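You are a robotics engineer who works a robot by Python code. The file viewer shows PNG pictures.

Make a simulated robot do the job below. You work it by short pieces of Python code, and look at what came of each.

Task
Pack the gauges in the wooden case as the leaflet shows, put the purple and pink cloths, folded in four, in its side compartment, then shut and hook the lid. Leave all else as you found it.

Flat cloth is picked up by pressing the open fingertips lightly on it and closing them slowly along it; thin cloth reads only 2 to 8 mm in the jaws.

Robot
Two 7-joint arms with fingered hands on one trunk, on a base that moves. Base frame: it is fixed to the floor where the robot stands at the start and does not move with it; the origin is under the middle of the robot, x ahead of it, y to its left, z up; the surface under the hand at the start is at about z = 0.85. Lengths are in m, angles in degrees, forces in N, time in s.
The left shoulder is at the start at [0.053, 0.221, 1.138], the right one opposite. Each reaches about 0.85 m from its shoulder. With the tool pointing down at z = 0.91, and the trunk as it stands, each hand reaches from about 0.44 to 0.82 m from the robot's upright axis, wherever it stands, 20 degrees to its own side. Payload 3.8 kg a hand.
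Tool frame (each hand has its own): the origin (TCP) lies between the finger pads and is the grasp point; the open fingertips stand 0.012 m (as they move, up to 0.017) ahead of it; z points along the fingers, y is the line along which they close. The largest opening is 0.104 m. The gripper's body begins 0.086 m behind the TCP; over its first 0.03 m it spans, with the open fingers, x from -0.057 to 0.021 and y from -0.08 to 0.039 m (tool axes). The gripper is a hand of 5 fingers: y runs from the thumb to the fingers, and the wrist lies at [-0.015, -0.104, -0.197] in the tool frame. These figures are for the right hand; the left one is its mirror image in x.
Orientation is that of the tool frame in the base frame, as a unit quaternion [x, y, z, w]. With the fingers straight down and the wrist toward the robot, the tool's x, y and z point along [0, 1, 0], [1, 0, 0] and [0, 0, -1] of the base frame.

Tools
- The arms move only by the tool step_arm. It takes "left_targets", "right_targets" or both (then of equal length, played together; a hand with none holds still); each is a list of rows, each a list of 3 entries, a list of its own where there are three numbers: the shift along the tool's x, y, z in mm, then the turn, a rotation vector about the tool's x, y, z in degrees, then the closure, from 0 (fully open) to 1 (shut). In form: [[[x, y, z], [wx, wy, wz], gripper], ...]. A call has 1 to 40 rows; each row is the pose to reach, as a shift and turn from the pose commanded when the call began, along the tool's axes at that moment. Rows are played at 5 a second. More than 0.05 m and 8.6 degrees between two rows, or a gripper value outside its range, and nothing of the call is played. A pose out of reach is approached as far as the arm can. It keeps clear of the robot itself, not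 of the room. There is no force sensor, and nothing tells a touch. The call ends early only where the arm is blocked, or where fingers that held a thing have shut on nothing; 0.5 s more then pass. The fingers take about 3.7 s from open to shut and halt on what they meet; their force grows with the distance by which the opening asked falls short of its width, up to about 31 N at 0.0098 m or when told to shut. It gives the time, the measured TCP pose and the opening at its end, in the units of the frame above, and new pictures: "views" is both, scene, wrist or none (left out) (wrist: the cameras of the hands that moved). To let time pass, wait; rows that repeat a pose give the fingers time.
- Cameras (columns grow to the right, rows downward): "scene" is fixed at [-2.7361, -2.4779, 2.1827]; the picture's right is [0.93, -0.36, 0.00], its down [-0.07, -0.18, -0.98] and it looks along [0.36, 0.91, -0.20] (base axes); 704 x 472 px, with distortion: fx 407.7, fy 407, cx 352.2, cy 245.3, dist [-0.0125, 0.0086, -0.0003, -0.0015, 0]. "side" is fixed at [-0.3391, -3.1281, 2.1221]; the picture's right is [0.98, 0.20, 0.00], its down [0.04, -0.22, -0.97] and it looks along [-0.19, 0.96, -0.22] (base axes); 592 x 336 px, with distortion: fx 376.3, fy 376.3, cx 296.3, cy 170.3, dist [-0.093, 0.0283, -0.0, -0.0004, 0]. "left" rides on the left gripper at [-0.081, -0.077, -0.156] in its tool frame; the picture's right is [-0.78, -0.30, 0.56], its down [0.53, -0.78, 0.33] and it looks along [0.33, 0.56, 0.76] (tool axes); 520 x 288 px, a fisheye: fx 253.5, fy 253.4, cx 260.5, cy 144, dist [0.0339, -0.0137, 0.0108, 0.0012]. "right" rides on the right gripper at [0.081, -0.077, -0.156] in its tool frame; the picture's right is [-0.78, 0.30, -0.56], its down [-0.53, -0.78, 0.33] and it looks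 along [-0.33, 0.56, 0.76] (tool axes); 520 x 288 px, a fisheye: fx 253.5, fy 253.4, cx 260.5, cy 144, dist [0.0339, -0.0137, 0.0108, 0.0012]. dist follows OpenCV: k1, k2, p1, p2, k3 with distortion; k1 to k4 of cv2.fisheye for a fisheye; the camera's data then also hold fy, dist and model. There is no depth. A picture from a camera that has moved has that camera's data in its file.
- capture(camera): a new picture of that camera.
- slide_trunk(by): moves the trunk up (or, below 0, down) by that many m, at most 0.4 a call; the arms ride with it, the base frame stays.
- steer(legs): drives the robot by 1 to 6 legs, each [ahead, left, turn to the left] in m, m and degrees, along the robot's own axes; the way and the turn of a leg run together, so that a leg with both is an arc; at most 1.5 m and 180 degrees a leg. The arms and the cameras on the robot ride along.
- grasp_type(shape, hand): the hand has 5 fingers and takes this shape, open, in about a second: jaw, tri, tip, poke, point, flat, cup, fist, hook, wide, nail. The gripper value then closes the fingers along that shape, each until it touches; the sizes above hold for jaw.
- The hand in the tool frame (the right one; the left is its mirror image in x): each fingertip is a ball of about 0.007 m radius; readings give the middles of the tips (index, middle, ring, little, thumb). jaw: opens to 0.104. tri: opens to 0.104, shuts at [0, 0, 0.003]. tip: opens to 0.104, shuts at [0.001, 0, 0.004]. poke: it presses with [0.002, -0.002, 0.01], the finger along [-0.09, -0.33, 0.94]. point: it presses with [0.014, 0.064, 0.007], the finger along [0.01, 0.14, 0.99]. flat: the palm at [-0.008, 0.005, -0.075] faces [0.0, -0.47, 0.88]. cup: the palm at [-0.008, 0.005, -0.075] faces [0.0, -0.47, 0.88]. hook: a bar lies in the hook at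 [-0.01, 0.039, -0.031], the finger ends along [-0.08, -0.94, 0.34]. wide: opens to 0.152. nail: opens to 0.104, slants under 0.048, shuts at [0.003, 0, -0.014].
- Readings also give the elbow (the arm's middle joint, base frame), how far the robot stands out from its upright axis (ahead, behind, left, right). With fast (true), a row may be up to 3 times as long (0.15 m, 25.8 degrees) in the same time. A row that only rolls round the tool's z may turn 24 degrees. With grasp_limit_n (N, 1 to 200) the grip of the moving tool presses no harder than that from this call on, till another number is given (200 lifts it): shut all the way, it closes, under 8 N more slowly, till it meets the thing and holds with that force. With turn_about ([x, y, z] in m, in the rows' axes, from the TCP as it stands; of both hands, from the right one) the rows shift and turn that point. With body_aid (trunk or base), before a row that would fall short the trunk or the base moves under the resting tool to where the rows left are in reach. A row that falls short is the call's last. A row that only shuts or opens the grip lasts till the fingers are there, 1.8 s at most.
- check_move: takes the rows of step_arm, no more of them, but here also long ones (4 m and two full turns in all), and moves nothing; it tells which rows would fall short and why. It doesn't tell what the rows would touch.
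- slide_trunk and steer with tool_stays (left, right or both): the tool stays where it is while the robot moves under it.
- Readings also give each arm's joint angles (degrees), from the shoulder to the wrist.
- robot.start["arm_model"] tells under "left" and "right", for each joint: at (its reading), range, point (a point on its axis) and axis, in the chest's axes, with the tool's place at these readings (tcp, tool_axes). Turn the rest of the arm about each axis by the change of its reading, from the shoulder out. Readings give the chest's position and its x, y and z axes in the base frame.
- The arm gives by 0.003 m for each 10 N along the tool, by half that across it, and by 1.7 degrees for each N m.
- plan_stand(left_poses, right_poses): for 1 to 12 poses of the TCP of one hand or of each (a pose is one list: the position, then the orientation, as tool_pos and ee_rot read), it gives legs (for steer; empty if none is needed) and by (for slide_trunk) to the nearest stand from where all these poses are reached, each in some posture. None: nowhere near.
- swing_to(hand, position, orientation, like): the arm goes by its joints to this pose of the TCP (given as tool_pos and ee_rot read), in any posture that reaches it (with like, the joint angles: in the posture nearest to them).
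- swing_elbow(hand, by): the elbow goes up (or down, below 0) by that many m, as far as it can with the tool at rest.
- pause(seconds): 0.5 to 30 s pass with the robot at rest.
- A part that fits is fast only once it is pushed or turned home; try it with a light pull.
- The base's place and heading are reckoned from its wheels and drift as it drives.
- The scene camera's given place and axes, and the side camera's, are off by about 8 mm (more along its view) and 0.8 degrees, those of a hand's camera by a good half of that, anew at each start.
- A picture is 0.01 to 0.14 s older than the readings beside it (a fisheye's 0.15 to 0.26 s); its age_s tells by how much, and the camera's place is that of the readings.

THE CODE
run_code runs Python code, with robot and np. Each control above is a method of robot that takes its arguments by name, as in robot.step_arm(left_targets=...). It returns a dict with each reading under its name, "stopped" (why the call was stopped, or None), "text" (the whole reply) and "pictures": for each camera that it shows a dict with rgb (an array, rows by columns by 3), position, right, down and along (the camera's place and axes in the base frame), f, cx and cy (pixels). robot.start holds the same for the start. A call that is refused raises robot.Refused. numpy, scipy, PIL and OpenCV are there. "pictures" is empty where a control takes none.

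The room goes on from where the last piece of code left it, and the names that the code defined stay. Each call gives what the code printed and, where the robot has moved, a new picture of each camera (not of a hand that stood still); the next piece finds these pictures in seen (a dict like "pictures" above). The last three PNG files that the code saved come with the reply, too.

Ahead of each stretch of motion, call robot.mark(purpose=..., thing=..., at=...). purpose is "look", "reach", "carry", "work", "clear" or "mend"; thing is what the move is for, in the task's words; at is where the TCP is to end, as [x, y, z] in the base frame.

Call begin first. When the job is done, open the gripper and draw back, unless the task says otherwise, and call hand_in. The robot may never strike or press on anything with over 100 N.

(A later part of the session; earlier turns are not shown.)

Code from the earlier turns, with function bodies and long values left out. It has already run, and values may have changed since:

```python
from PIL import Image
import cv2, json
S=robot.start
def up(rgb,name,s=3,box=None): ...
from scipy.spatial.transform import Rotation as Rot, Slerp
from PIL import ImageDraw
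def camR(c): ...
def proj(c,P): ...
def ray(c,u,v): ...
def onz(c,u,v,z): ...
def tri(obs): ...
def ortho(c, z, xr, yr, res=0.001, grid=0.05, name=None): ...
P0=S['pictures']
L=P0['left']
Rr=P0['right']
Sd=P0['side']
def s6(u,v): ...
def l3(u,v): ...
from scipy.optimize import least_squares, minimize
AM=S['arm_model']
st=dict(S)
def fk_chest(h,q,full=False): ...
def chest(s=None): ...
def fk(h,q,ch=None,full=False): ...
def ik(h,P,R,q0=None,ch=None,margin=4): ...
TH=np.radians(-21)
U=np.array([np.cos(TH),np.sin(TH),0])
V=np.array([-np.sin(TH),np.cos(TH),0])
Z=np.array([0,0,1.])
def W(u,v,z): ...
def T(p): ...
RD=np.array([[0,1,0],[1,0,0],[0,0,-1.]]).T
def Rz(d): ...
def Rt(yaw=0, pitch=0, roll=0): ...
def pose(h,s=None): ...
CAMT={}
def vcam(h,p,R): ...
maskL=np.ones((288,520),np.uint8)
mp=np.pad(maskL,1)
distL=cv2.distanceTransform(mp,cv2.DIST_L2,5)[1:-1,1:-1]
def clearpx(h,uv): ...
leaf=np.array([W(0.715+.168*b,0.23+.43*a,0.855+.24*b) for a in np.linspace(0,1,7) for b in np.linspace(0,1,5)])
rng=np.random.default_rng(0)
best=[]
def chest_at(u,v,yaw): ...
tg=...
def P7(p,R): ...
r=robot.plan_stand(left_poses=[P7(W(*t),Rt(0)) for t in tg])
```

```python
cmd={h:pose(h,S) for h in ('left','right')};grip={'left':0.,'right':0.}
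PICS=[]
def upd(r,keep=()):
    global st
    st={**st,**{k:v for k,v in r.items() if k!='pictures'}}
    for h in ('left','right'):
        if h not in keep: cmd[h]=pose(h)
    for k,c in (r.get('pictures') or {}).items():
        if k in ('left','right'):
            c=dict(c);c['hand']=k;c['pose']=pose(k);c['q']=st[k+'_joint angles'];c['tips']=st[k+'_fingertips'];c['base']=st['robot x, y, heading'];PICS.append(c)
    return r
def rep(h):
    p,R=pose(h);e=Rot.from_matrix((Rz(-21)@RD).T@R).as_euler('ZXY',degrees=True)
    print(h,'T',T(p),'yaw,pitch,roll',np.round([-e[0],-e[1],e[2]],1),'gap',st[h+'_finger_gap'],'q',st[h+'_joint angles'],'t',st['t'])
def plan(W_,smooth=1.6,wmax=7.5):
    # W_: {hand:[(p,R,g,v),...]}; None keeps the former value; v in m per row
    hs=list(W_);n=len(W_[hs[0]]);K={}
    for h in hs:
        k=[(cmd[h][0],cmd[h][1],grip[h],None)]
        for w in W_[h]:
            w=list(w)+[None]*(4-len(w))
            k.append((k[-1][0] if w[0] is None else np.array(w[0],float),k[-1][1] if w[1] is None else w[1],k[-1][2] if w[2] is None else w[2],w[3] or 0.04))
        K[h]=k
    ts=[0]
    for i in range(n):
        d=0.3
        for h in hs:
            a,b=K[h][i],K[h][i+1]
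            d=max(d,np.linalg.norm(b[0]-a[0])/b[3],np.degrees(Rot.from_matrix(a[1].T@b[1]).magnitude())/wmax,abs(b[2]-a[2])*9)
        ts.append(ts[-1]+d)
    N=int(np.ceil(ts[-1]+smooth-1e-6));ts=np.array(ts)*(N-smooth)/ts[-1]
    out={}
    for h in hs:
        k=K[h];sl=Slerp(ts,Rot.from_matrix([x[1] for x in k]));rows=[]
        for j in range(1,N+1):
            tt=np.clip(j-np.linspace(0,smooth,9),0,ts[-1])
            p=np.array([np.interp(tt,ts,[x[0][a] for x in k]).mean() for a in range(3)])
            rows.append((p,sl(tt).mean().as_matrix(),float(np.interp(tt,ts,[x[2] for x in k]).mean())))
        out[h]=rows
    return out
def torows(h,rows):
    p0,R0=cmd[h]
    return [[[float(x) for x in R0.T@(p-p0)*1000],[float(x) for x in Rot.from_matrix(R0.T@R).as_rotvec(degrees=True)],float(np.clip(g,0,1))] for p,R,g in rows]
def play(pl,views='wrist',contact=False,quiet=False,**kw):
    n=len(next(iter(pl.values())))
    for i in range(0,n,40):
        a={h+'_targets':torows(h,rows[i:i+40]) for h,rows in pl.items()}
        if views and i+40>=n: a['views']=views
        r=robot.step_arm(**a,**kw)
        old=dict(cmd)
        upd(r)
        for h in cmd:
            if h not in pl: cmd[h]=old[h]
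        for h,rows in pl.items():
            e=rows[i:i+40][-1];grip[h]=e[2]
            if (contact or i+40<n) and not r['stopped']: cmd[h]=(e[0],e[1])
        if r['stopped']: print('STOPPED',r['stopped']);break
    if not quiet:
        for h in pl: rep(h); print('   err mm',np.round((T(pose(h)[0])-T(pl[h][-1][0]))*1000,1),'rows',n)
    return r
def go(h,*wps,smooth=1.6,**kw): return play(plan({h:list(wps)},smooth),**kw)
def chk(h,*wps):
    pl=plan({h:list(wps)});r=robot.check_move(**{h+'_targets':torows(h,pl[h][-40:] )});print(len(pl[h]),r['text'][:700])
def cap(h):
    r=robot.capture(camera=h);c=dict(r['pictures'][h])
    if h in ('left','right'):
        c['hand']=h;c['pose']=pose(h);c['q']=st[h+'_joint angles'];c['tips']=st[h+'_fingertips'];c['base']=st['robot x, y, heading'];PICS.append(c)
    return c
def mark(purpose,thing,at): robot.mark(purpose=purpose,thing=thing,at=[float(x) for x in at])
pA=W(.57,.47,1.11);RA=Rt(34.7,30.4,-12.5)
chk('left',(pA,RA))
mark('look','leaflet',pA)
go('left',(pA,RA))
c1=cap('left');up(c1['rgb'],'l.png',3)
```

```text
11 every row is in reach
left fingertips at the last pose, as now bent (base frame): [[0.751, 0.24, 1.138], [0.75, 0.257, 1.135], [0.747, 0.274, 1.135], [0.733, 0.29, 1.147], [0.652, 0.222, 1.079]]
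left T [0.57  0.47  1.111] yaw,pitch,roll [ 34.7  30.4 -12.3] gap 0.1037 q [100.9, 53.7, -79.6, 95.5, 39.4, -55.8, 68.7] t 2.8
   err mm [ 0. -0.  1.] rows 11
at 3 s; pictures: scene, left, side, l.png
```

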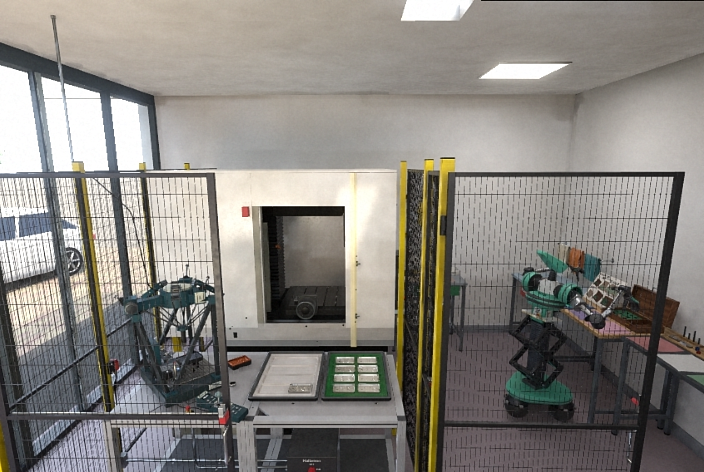

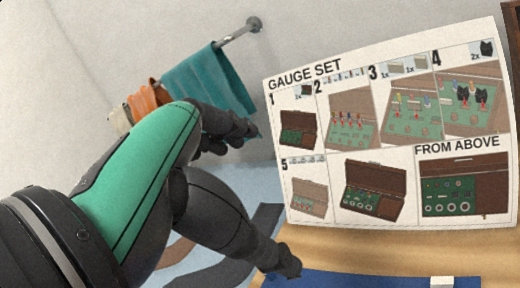

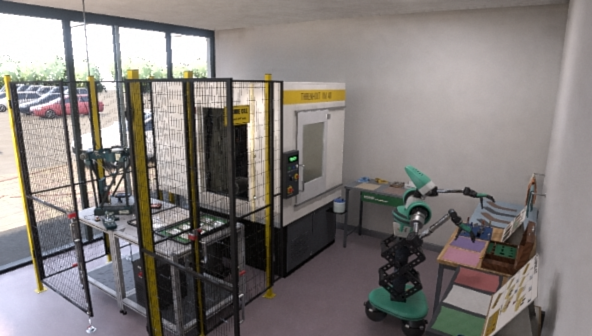

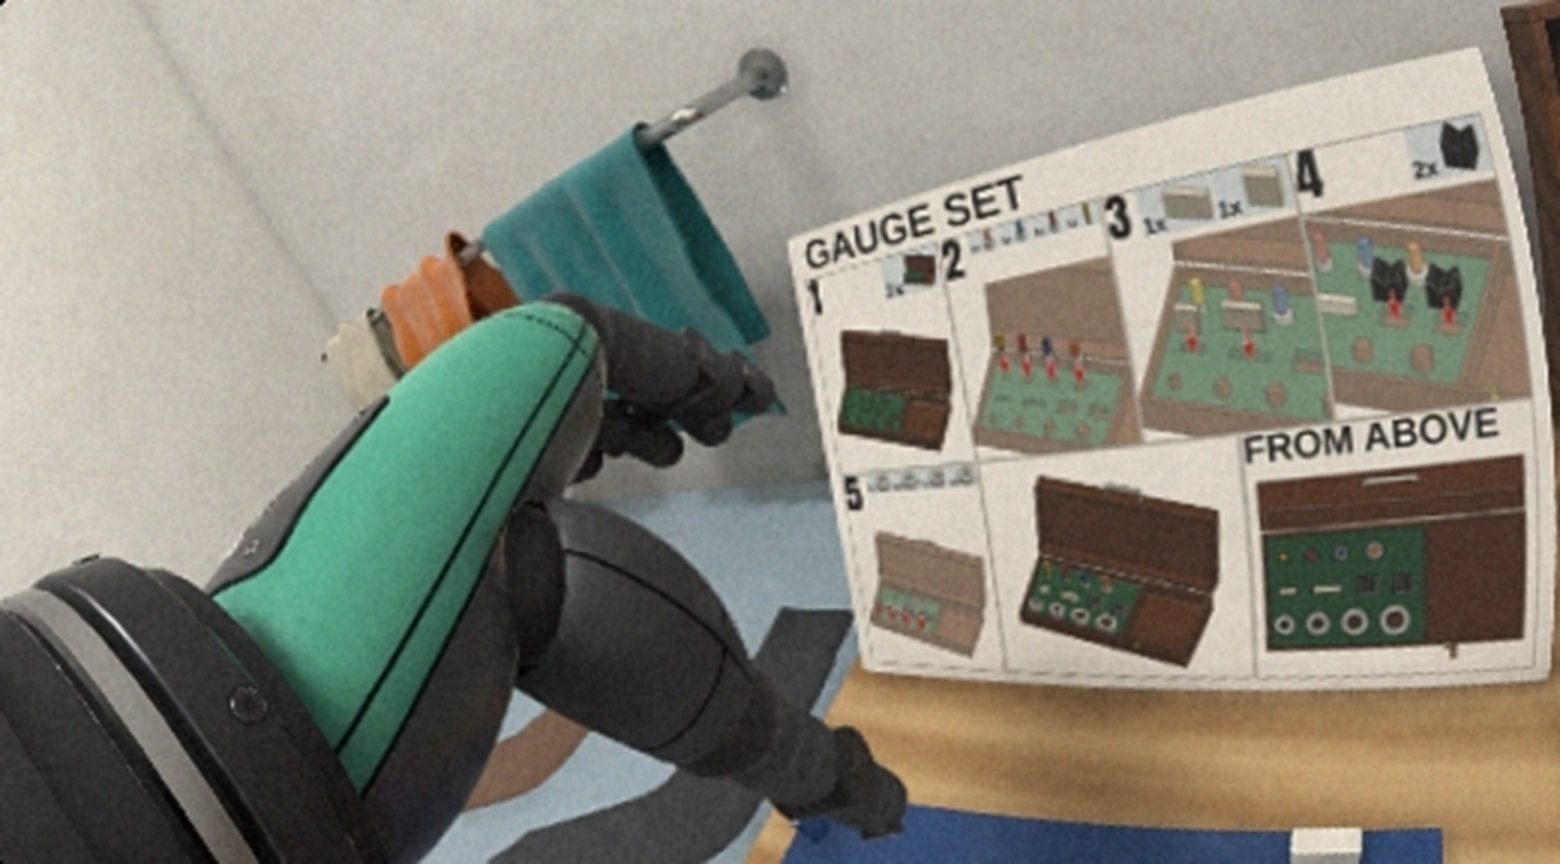

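```python
up(c1['rgb'],'a.png',10,(305,35,515,155))
up(c1['rgb'],'b.png',8,(275,135,520,232))
print(tri([(L,*l3(324,190)),(c1,*l3(789,239))]),tri([(L,*l3(878,311)),(c1,*l3(1549,680))]),tri([(L,*l3(806,436)),(c1,*l3(1441,828))]))
```

```text
(array([1.0512, 0.2935, 1.1047]), [array([-0.2, -0.1]), array([0.1, 0.3])]) (array([ 0.7488, -0.0394,  0.8494]), [array([0. , 0.1]), array([ 0. , -0.2])]) (array([0.6977, 0.0453, 0.8495]), [array([-0.1, -0.6]), array([-0.1,  0.9])])
at 3 s; pictures: b.png
```

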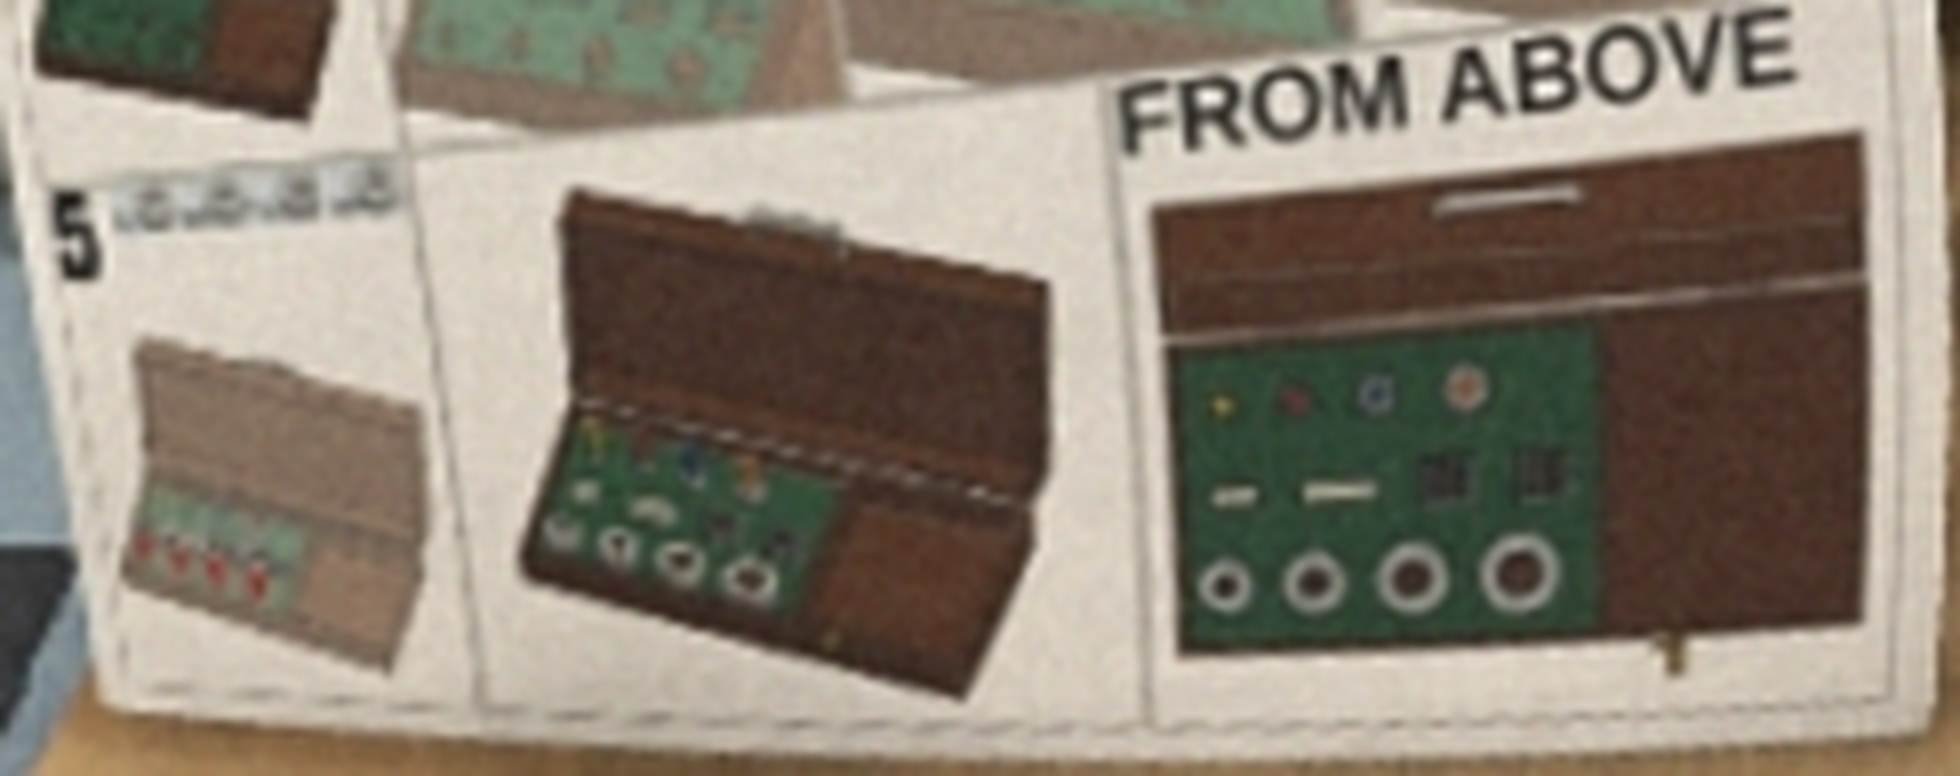

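```python
up(c1['rgb'],'a.png',9,(305,35,515,155))
```

```text
at 3 s; pictures: a.png
```

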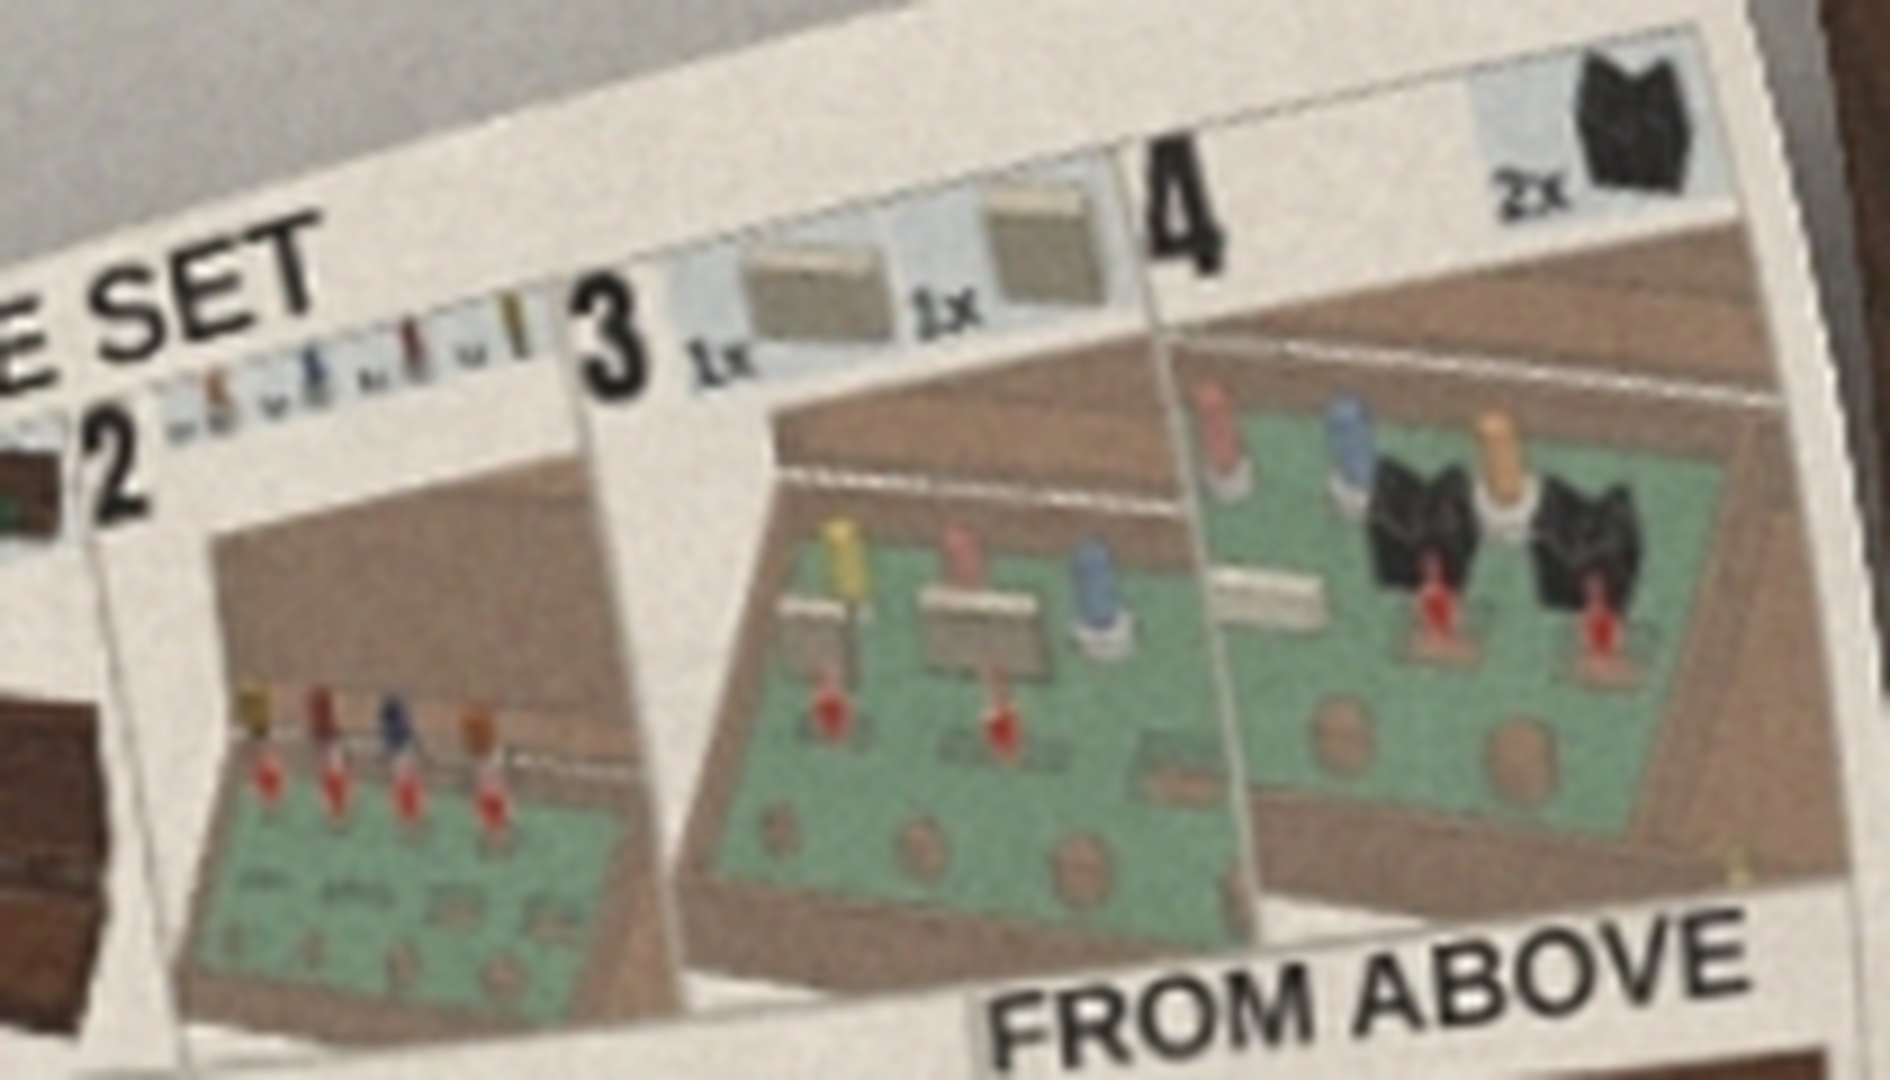

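```python
mat=np.array([W(.36+.27*b,0.29+.34*a,z) for a in np.linspace(0,1,6) for b in np.linspace(0,1,5) for z in (.85,.88)])
best=[]
for i in range(80000):
    y,pi,ro=rng.uniform(-10,60),rng.uniform(-15,20),rng.uniform(-30,10)
    p=W(rng.uniform(.4,.6),rng.uniform(.4,.65),rng.uniform(0.99,1.2));R=Rt(y,pi,ro)
    c=vcam('left',p,R);uv=proj(c,mat)
    if clearpx('left',uv).min()<1: continue
    best.append((cv2.contourArea(cv2.convexHull(uv.astype(np.float32))),y,pi,ro,*T(p)))
best.sort(reverse=True)
for b in best[:15]:
    q,e,ea=ik('left',W(*b[4:]),Rt(*b[1:4]));print(np.round(b,2),q.round(),round(e),round(ea))
up(seen['side']['rgb'],'s.png',14,(445,205,505,250))
```

```text
[47469.27    43.43   -10.75     6.35     0.43     0.51     1.05] [108.  54. -82.  86.  70. -94.  48.] 0 0
[45125.51    46.12    -6.92     3.4      0.4      0.51     1.06] [109.  61. -83.  96.  70. -93.  56.] 0 0
[43099.72    39.39    -8.58     9.3      0.45     0.52     1.09] [111.  50. -82.  80.  69. -95.  41.] 0 0
[41496.11    35.84   -14.24     7.8      0.43     0.52     1.08] [113.  50. -84.  76.  75. -95.  35.] 0 0
[41428.03    45.98    -8.14     7.68     0.4      0.5      1.08] [115.  58. -86.  94.  71. -98.  54.] 0 0
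[40438.64    48.45   -10.37     3.56     0.41     0.49     1.08] [113.  57. -84.  92.  73. -97.  57.] 0 0
[40379.35    25.61   -12.09     0.26     0.43     0.56     1.08] [106.  55. -75.  72.  79. -88.  20.] 0 0
[40232.43    19.35   -11.13     2.94     0.42     0.54     1.07] [108.  58. -78.  80.  80. -86.  18.] 0 0
[39863.63    40.27    -0.26     8.28     0.43     0.48     1.09] [114.  55. -85.  97.  65. -93.  54.] 0 0
[39544.4     47.89   -11.37     1.59     0.43     0.49     1.08] [112.  53. -83.  85.  74. -96.  56.] 0 0
[39510.22    51.37   -11.41     3.67     0.41     0.49     1.08] [114.  54. -84.  89.  74. -99.  59.] 0 0
[39339.41    39.84   -14.86     1.87     0.41     0.53     1.08] [111.  56. -81.  81.  78. -95.  40.] 0 0
[39322.07    37.05     2.12     8.95     0.4      0.49     1.09] [115.  63. -86. 105.  65. -91.  51.] 0 0
[38948.9      6.3    -14.72   -16.88     0.46     0.64     1.03] [108.  33. -82.  11. 103. -86. -27.] 10 3
[38864.95    23.99   -11.41     2.       0.41     0.53     1.08] [109.  60. -79.  84.  80. -88.  25.] 0 0
at 3 s; pictures: s.png
```

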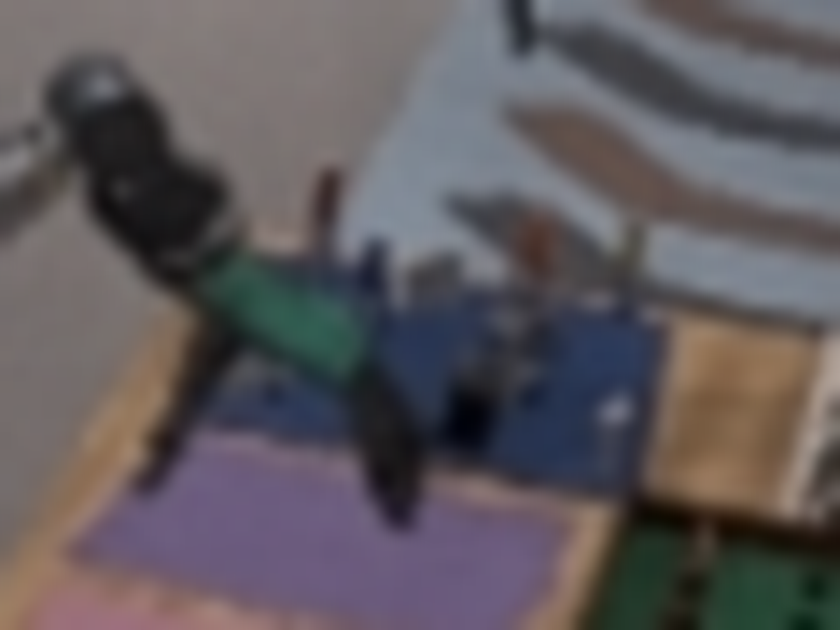

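```python
pB=W(.43,.52,1.06);RB=Rt(40,-10,6)
mark('look','gauges on the mat',pB)
go('left',(pB,RB))
c2=cap('left');up(c2['rgb'],'l.png',3)
def orthoT(c,z,ur,vr,res=0.0004,grid=0.02,name=None):
    us=np.arange(ur[1],ur[0],-res);vs=np.arange(vr[1],vr[0],-res)
    A,B=np.meshgrid(us,vs,indexing='ij')
    uv=proj(c,A[...,None]*U+B[...,None]*V+z*Z).astype(np.float32)
    im=Image.fromarray(cv2.remap(c['rgb'],uv[...,0],uv[...,1],cv2.INTER_CUBIC))
    if grid:
        d=ImageDraw.Draw(im,'RGBA')
        for x in np.arange(np.ceil(ur[0]/grid)*grid,ur[1],grid):
            r=(ur[1]-x)/res; d.line([(0,r),(im.width,r)],fill=(255,255,0,50)); d.text((2,r),f'{x:.3f}',fill=(255,255,0,255))
        for y in np.arange(np.ceil(vr[0]/grid)*grid,vr[1],grid):
            r=(vr[1]-y)/res; d.line([(r,0),(r,im.height)],fill=(255,255,0,50)); d.text((r+2,2),f'{y:.3f}',fill=(255,255,0,255))
    if name: im.save(name)
    return im
orthoT(c2,.853,(.33,.69),(.26,.70),name='o.png')
```

```text
left T [0.4303 0.5199 1.0589] yaw,pitch,roll [ 40.1 -10.1   5.8] gap 0.1037 q [108.4, 54.7, -81.5, 85.1, 70.7, -92.3, 44.1] t 4.7
   err mm [ 0.3 -0.1 -1.1] rows 8
at 5 s; pictures: scene, left, side, l.png, o.png
```

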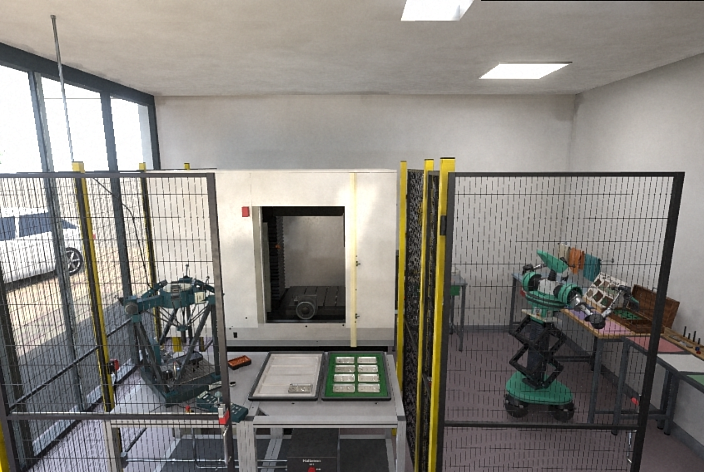

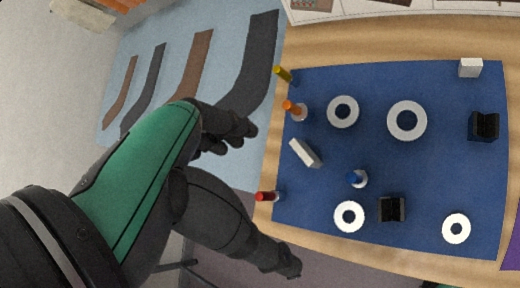

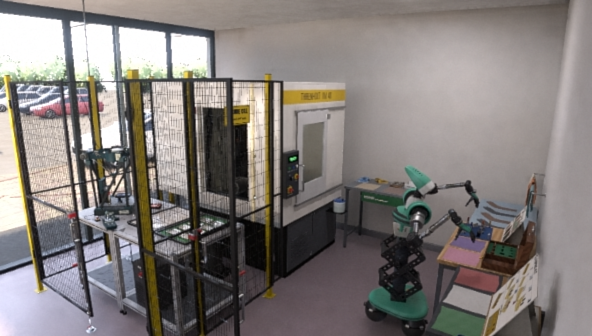

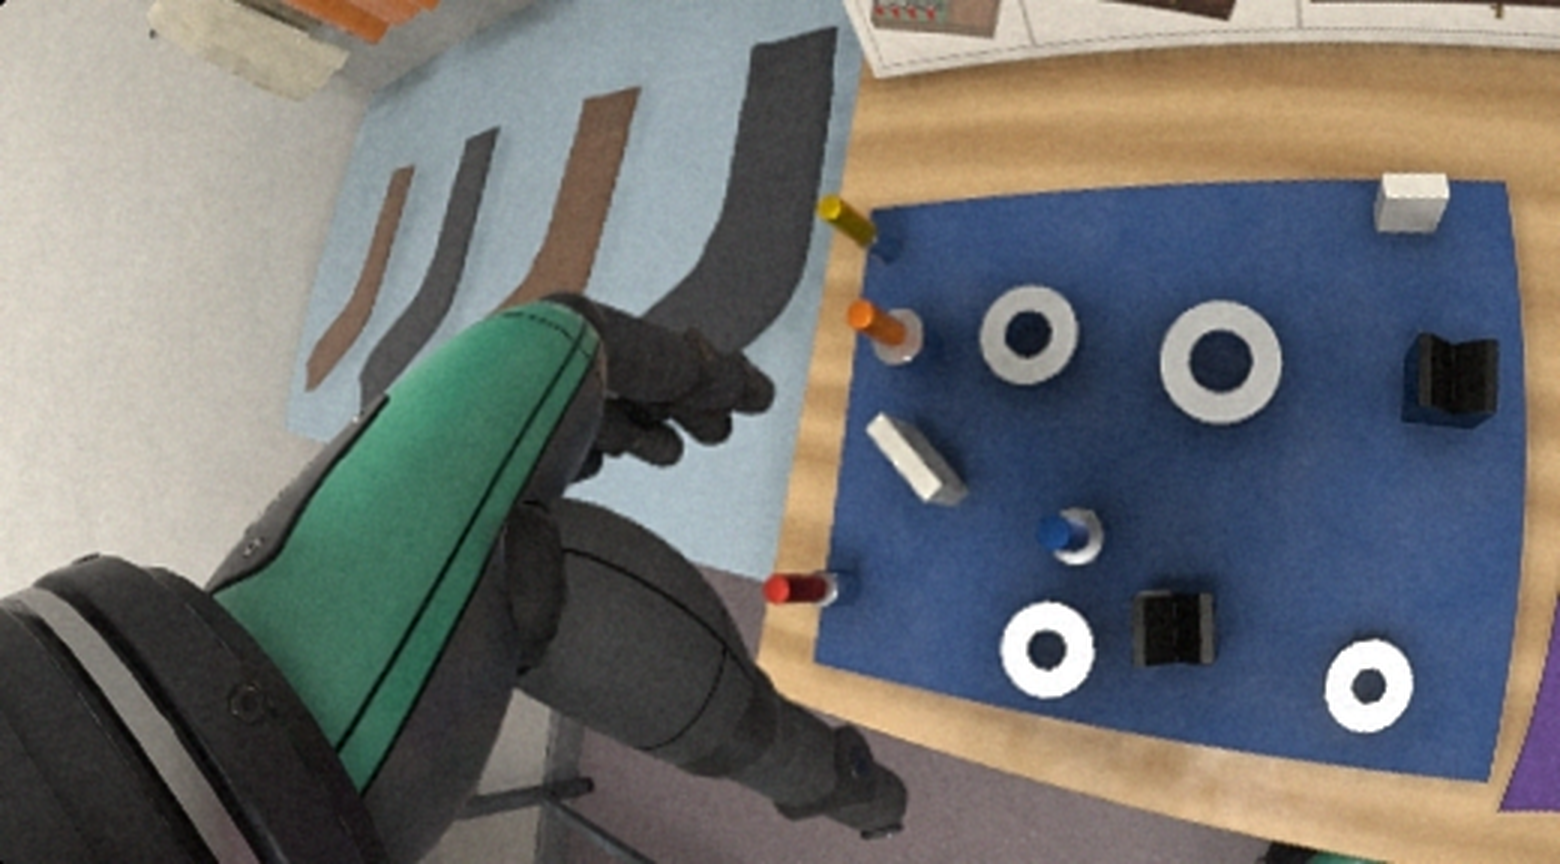

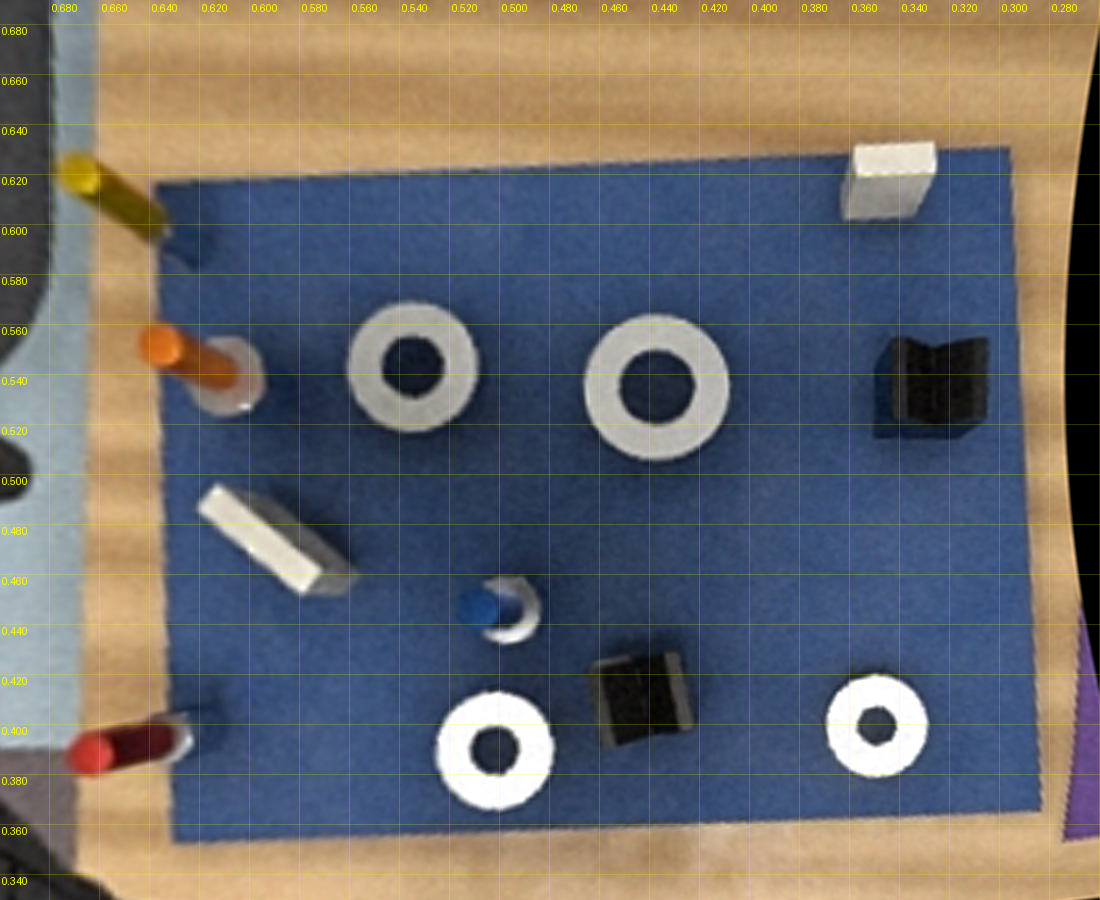

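```python
Sc=seen['scene'];Sd=seen['side']
print(st['stands out'],st['robot x, y, heading'],st['chest position'])
a=orthoT(Sc,0.0,(-.6,1.0),(-.8,.9),res=.002,grid=.1);b=orthoT(Sd,0.0,(-.6,1.0),(-.8,.9),res=.002,grid=.1)
im=Image.new('RGB',(a.width*2,a.height));im.paste(a,(0,0));im.paste(b,(a.width,0));im.save('a.png')
a=orthoT(Sc,0.25,(-.6,.8),(-.6,.6),res=.002,grid=.1);b=orthoT(Sd,0.25,(-.6,.8),(-.6,.6),res=.002,grid=.1);c=orthoT(P0['right'],0.25,(-.6,.8),(-.6,.6),res=.002,grid=.1)
im=Image.new('RGB',(a.width*3,a.height));im.paste(a,(0,0));im.paste(b,(a.width,0));im.paste(c,(2*a.width,0));im.save('b.png')
```

```text
[0.67, 0.32, 0.51, 0.55] [-0.0034, 0.0035, 0.0] [0.0138, -0.0001, 1.1441]
at 5 s; pictures: a.png, b.png
```

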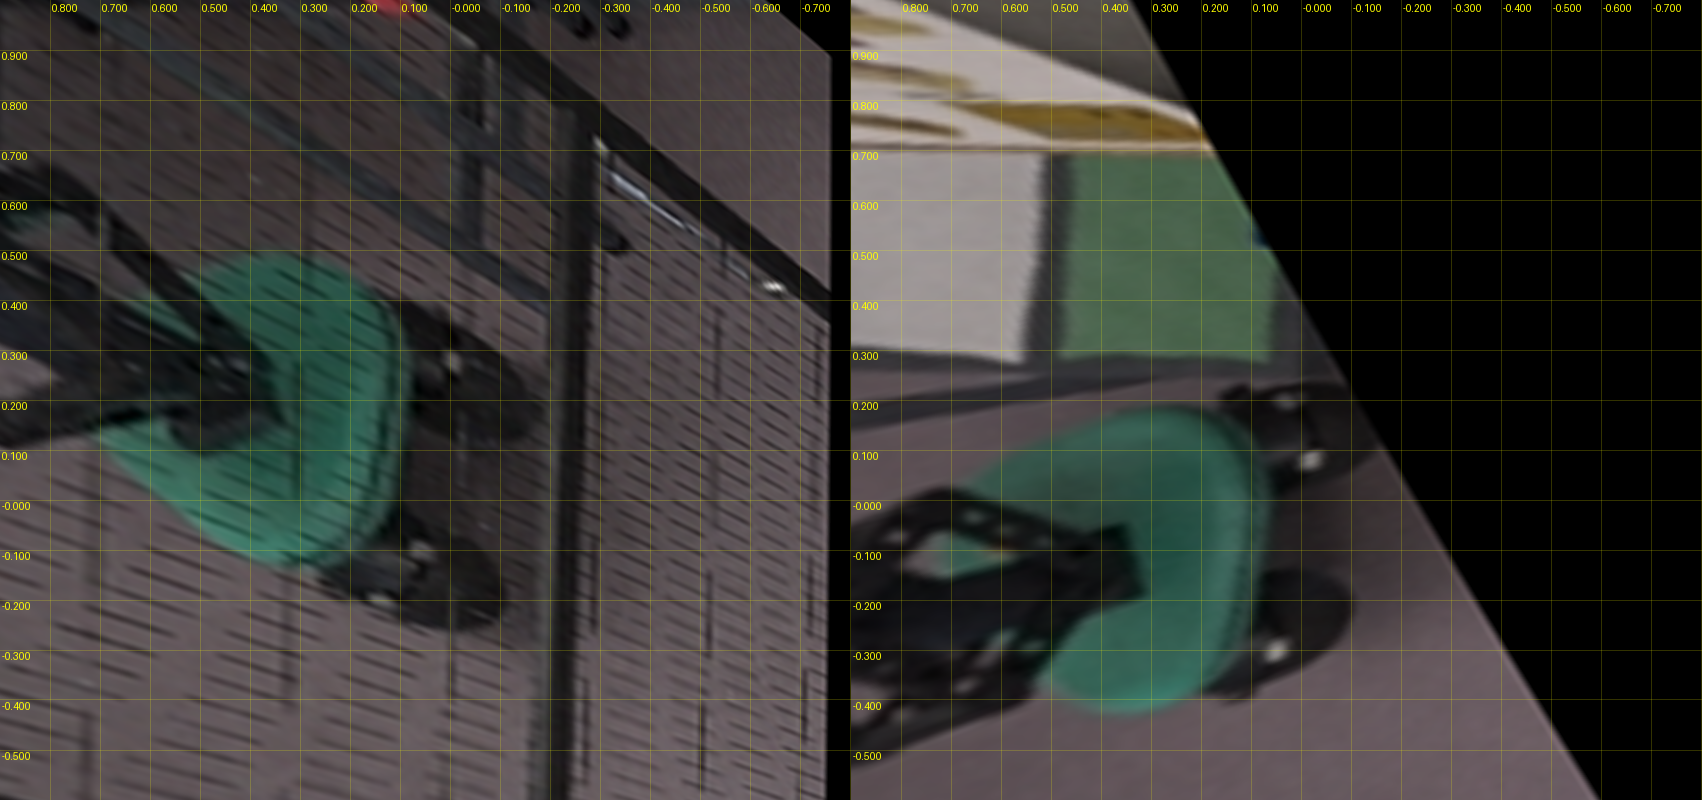

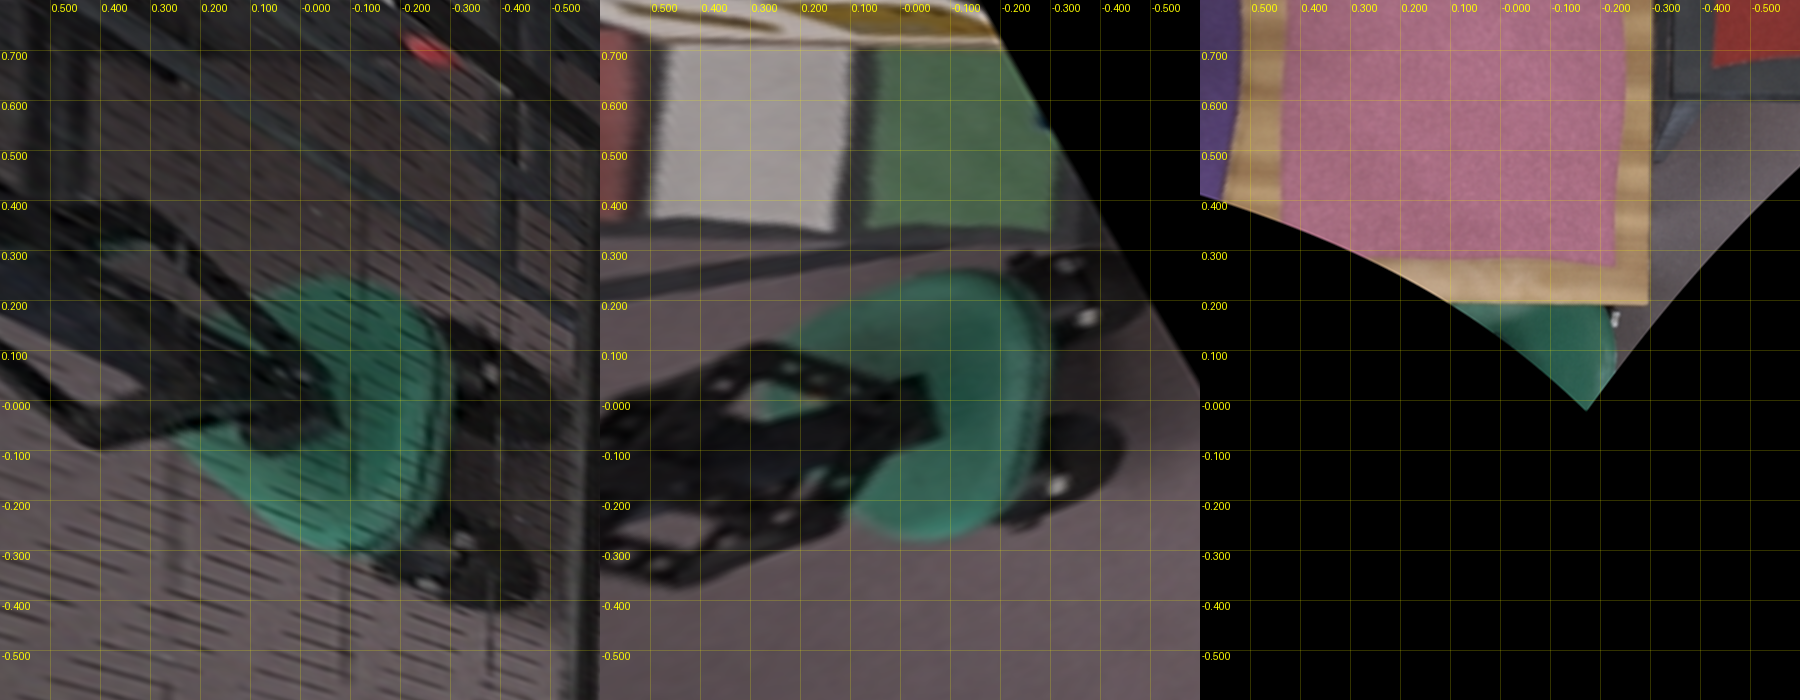

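```python
m=AM['left'];pts=np.array(m['point']);print(np.linalg.norm(pts[3]-pts[1]),np.linalg.norm(pts[5]-pts[3]))
def wristdist(ch,p,R):
    sh=ch[0]+ch[1]@pts[1]
    wl=np.array(m['tool_axes'])@(pts[5]-np.array(m['tcp']))
    return np.linalg.norm(p+R@wl-sh)
print(np.array(m['tool_axes'])@(pts[5]-np.array(m['tcp'])),np.array(m['tool_axes'])@(pts[6]-np.array(m['tcp'])))
tg={'h4':(.793,-.005,.93,0),'h4up':(.793,-.005,.99,0),'h1':(.795,.153,.93,0),'b2':(.733,-.055,.9,0),'b2s':(.733,-.055,.9,-90),'p4':(.67,-.036,.89,0),'r1':(.40,.349,.862,0),'r1y':(.40,.349,.862,-45),'r1z':(.40,.349,.862,45),'r2':(.39,.50,.862,0),'v2':(.415,.445,.88,10),'v2s':(.415,.445,.88,-80),'red':(.40,.617,.9,20),'yel':(.592,.625,.9,20),'slipL':(.468,.582,.88,-39.5)}
print(list(tg))
for stand in [(0.04,0.02,-5),(0.05,0.03,-15),(0.04,0.05,-20),(0.03,0.03,-30),(0.06,0.05,-30),(0.03,0.08,-35)]:
  for dz in (0,0.07):
    ch=chest_at(*stand);ch=(ch[0]+dz*Z,ch[1]);out=[]
    for k,t in tg.items():
        q,e,ea=ik('left',W(*t[:3]),Rt(t[3]),q0=[90,40,-75,80,65,-80,30+t[3]],ch=ch)
        out.append(f'{q[3]:.0f}'+(f'!{e:.0f}' if e>1 else ''))
    print(stand,dz,out)
```

```text
0.29350971023119493 0.3293417374096396
[ 0.015  -0.1044 -0.1973] [ 0.015  -0.0713 -0.1534]
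['h4', 'h4up', 'h1', 'b2', 'b2s', 'p4', 'r1', 'r1y', 'r1z', 'r2', 'v2', 'v2s', 'red', 'yel', 'slipL']
(0.04, 0.02, -5) 0 ['29', '27', '54', '53', '11!17', '78', '140!17', '132', '140!27', '125', '135', '101', '109', '75', '79']
(0.04, 0.02, -5) 0.07 ['22', '29', '51', '48', '11!21', '74', '140', '126', '140!11', '120', '131', '97', '106', '71', '75']
(0.05, 0.03, -15) 0 ['59', '58', '73', '71', '30', '91', '140!31', '137', '140!47', '128!4', '140!3', '108', '112', '84', '85']
(0.05, 0.03, -15) 0.07 ['56', '58', '71', '67', '13', '88', '140!16', '132', '140!35', '123', '135', '104', '109', '80', '81']
(0.04, 0.05, -20) 0 ['60', '59', '75', '71', '34', '91', '140!36', '139', '140!51', '127!21', '140!19', '110', '110!17', '87', '88']
(0.04, 0.05, -20) 0.07 ['57', '59', '73', '68', '23', '88', '140!21', '134', '140!40', '125', '137', '106', '112', '84', '84']
(0.03, 0.03, -30) 0 ['74', '73', '83', '85', '54', '102', '140!44', '128!26', '140!51', '123', '132!22', '104', '96!31', '80', '79']
(0.03, 0.03, -30) 0.07 ['71', '73', '81', '81', '49', '99', '140!10', '129', '140!40', '118', '132', '100', '101!8', '77', '74']
(0.06, 0.05, -30) 0 ['81', '80', '92', '89', '65', '106', '140!61', '133!38', '140!67', '129', '140!54', '111!3', '99!48', '90', '88']
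(0.06, 0.05, -30) 0.07 ['79', '80', '90', '86', '61', '103', '140!23', '135', '140!61', '124', '138', '108', '109', '87', '84']
(0.03, 0.08, -35) 0 ['73', '72', '86', '83', '56', '100', '140!60', '135!40', '140!64', '131', '140!56', '110!8', '102!55', '91', '90']
(0.03, 0.08, -35) 0.07 ['71', '73', '84', '79', '51', '97', '140!26', '136', '140!57', '129!7', '139', '109', '112', '88', '86']
at 5 s; pictures: none, as the robot has not moved
```

```python
ch=chest_at(0.045,0.0,-15)
q,e,ea=ik('left',*pose('left'),ch=ch);print(q.round(),e,ea)
if e<1:
    mark('reach','gauges',pose('left')[0])
    r=upd(robot.steer(legs=[[0.045,0,-36]],tool_stays='left'));print(r['stopped'],st['robot x, y, heading'],st['chest position'],st['stands out'])
    r=upd(robot.grasp_type(shape='tri',hand='left'));print(st['left_fingertips'])
    rep('left');rep('right')
    c3=cap('left');up(c3['rgb'],'l.png',3)
```

```text
[ 115.  123.  -75.  116.   71. -103.   37.] 0.0001731300978681229 4.742228723978368e-05
None [0.0431, -0.0128, -35.9] [0.0542, -0.0217, 1.1464] [0.42, 0.36, 0.68, 0.55]
[[-0.0084, 0.058, 0.0025], [0.008, 0.059, 0.0039], [0.0255, -0.0076, -0.0511], [0.0369, -0.0095, -0.057], [-0.0003, -0.0607, 0.0008]]
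left T [0.4285 0.5229 1.0584] yaw,pitch,roll [39.9 -9.9  5.8] gap 0.1021 q [116.3, 122.6, -76.5, 116.8, 70.3, -103.3, 37.3] t 11.1
right T [ 0.2565 -0.5544  1.0599] yaw,pitch,roll [-14.6  -0.1   0.1] gap 0.1037 q [-21.6, 60.6, 71.1, 121.2, 81.3, -96.9, 3.2] t 11.1
at 11 s; pictures: scene, right, left, side, l.png
```

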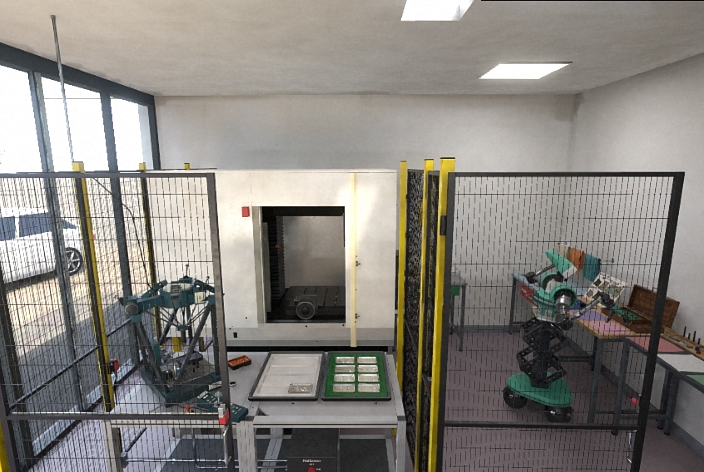

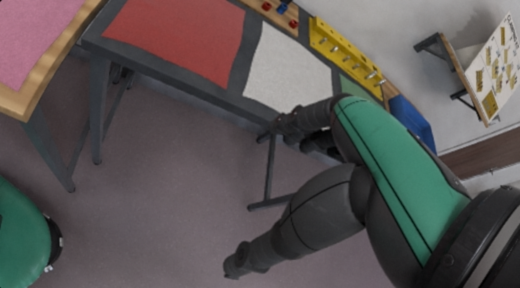

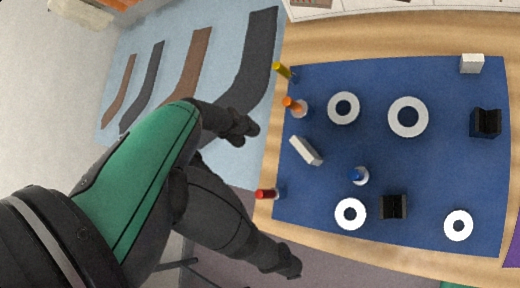

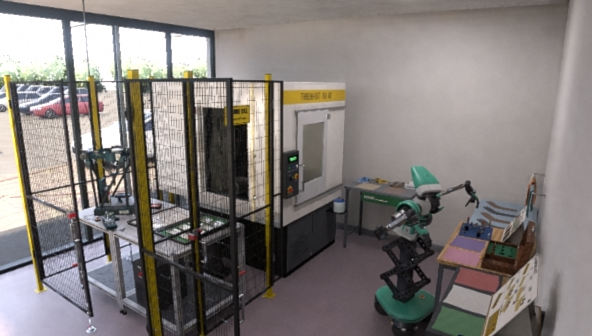

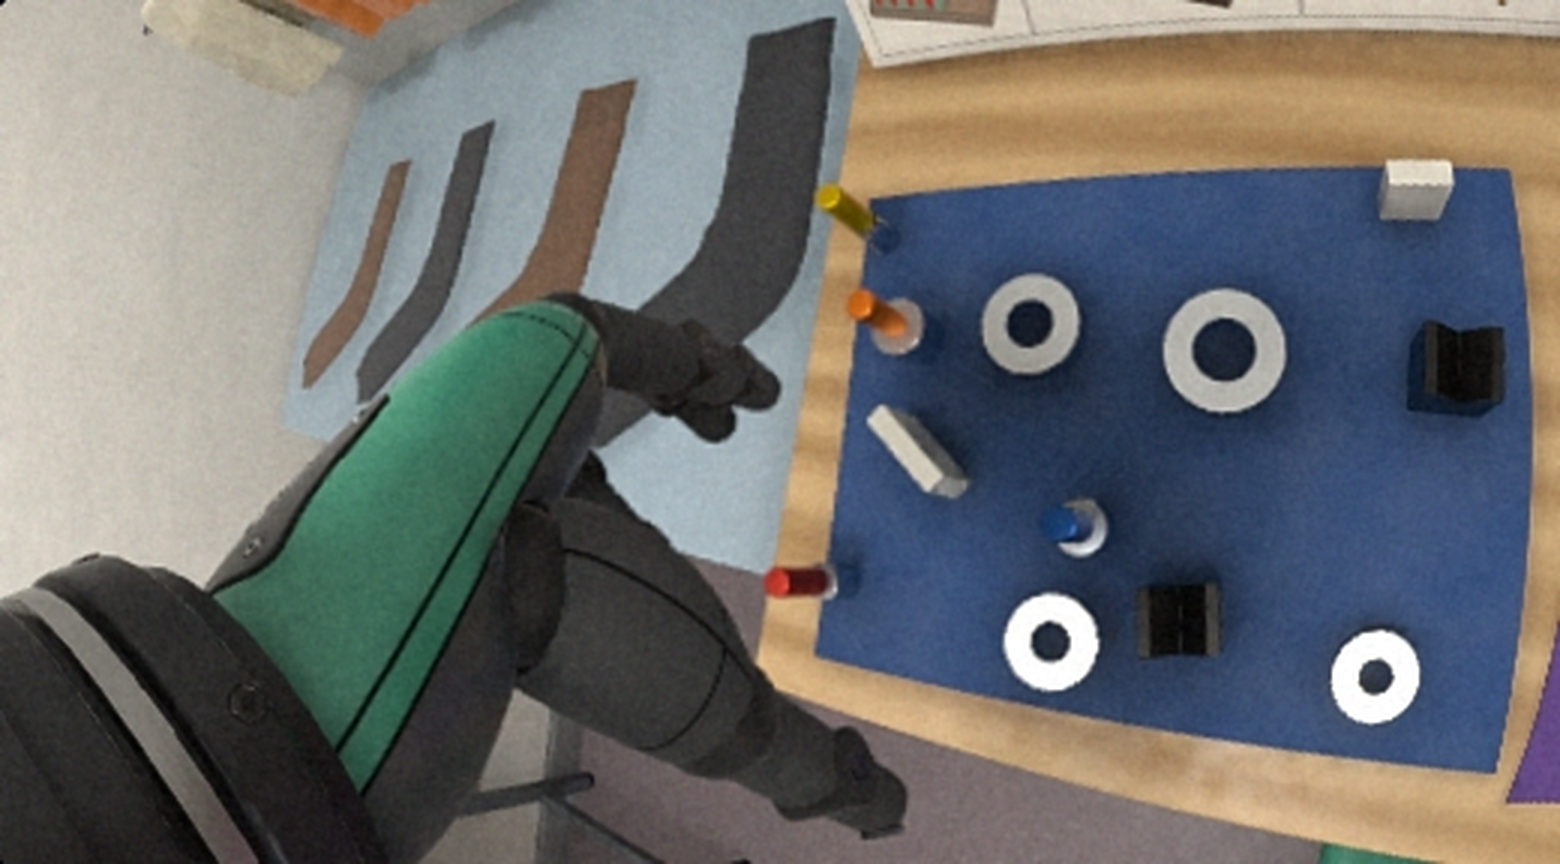

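```python
def circ(c,r,n=48,ax=None):
    a=np.linspace(0,2*np.pi,n,endpoint=False)
    e1,e2=(U,V) if ax is None else ax
    return c+r*(np.cos(a)[:,None]*e1+np.sin(a)[:,None]*e2)
def ball(cam,c,r=0.007):
    d=c-cam['position'];d/=np.linalg.norm(d);e1=np.cross(d,[0.3,0.5,1]);e1/=np.linalg.norm(e1);e2=np.cross(d,e1)
    return circ(c,r,32,(e1,e2))
def show(cam,curves=(),name='o.png',s=6,box=None,gamma=1.0,cols=None,closed=True,ticks=True,ret=False):
    box=tuple(int(b) for b in (box or (0,0,520,288)))
    rgb=(255*(cam['rgb']/255.)**gamma).astype(np.uint8)
    im=Image.fromarray(rgb).crop(box);im=im.resize((im.width*s,im.height*s),Image.BICUBIC);d=ImageDraw.Draw(im,'RGBA')
    for i,cv in enumerate(curves):
        uv=(proj(cam,np.atleast_2d(cv))-np.array(box[:2])+.5)*s
        col=(cols[i] if cols else (255,0,255,255))
        if len(uv)==1: x,y=uv[0];d.line([(x-5,y),(x+5,y)],fill=col);d.line([(x,y-5),(x,y+5)],fill=col)
        else: d.line([tuple(x) for x in uv]+([tuple(uv[0])] if closed else []),fill=col,width=1)
    if ticks:
        for x in range((box[0]+9)//10*10,box[2],10 if s>4 else 20): d.line([((x-box[0]+.5)*s,0),((x-box[0]+.5)*s,6)],fill='yellow');d.text(((x-box[0]+.5)*s+2,6),str(x),fill='yellow')
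        for y in range((box[1]+9)//10*10,box[3],10 if s>4 else 20): d.line([(0,(y-box[1]+.5)*s),(6,(y-box[1]+.5)*s)],fill='yellow');d.text((8,(y-box[1]+.5)*s-4),str(y),fill='yellow')
    if ret: return im
    im.save(name)
def hcat(ims,name):
    im=Image.new('RGB',(sum(i.width for i in ims),max(i.height for i in ims)));x=0
    for i in ims: im.paste(i,(x,0));x+=i.width
    im.save(name)
def tipsW(c): p,R=c['pose'];return [p+R@np.array(t) for t in c['tips']]
bs=[ball(c3,t) for t in tipsW(c3)]
hcat([show(c3,bs,s=12,box=(205,100,275,160),gamma=.55,ret=True),show(c3,bs,s=12,box=(250,228,320,288),gamma=.55,ret=True)],'o.png')
for c in (c1,c2,c3):
    p,R=c['pose'];print(R.T@(c['position']-p),Rot.from_matrix((camR(c)@R)@CAMT['left'][1].T).as_rotvec(degrees=True))
```

```text
[-0.0812 -0.0784 -0.1558] [-0.12    0.0726  0.0018]
[-0.0811 -0.0784 -0.1557] [-0.0488  0.029   0.0731]
[-0.0814 -0.0789 -0.1555] [-0.0651  0.0926  0.0334]
at 11 s; pictures: o.png
```

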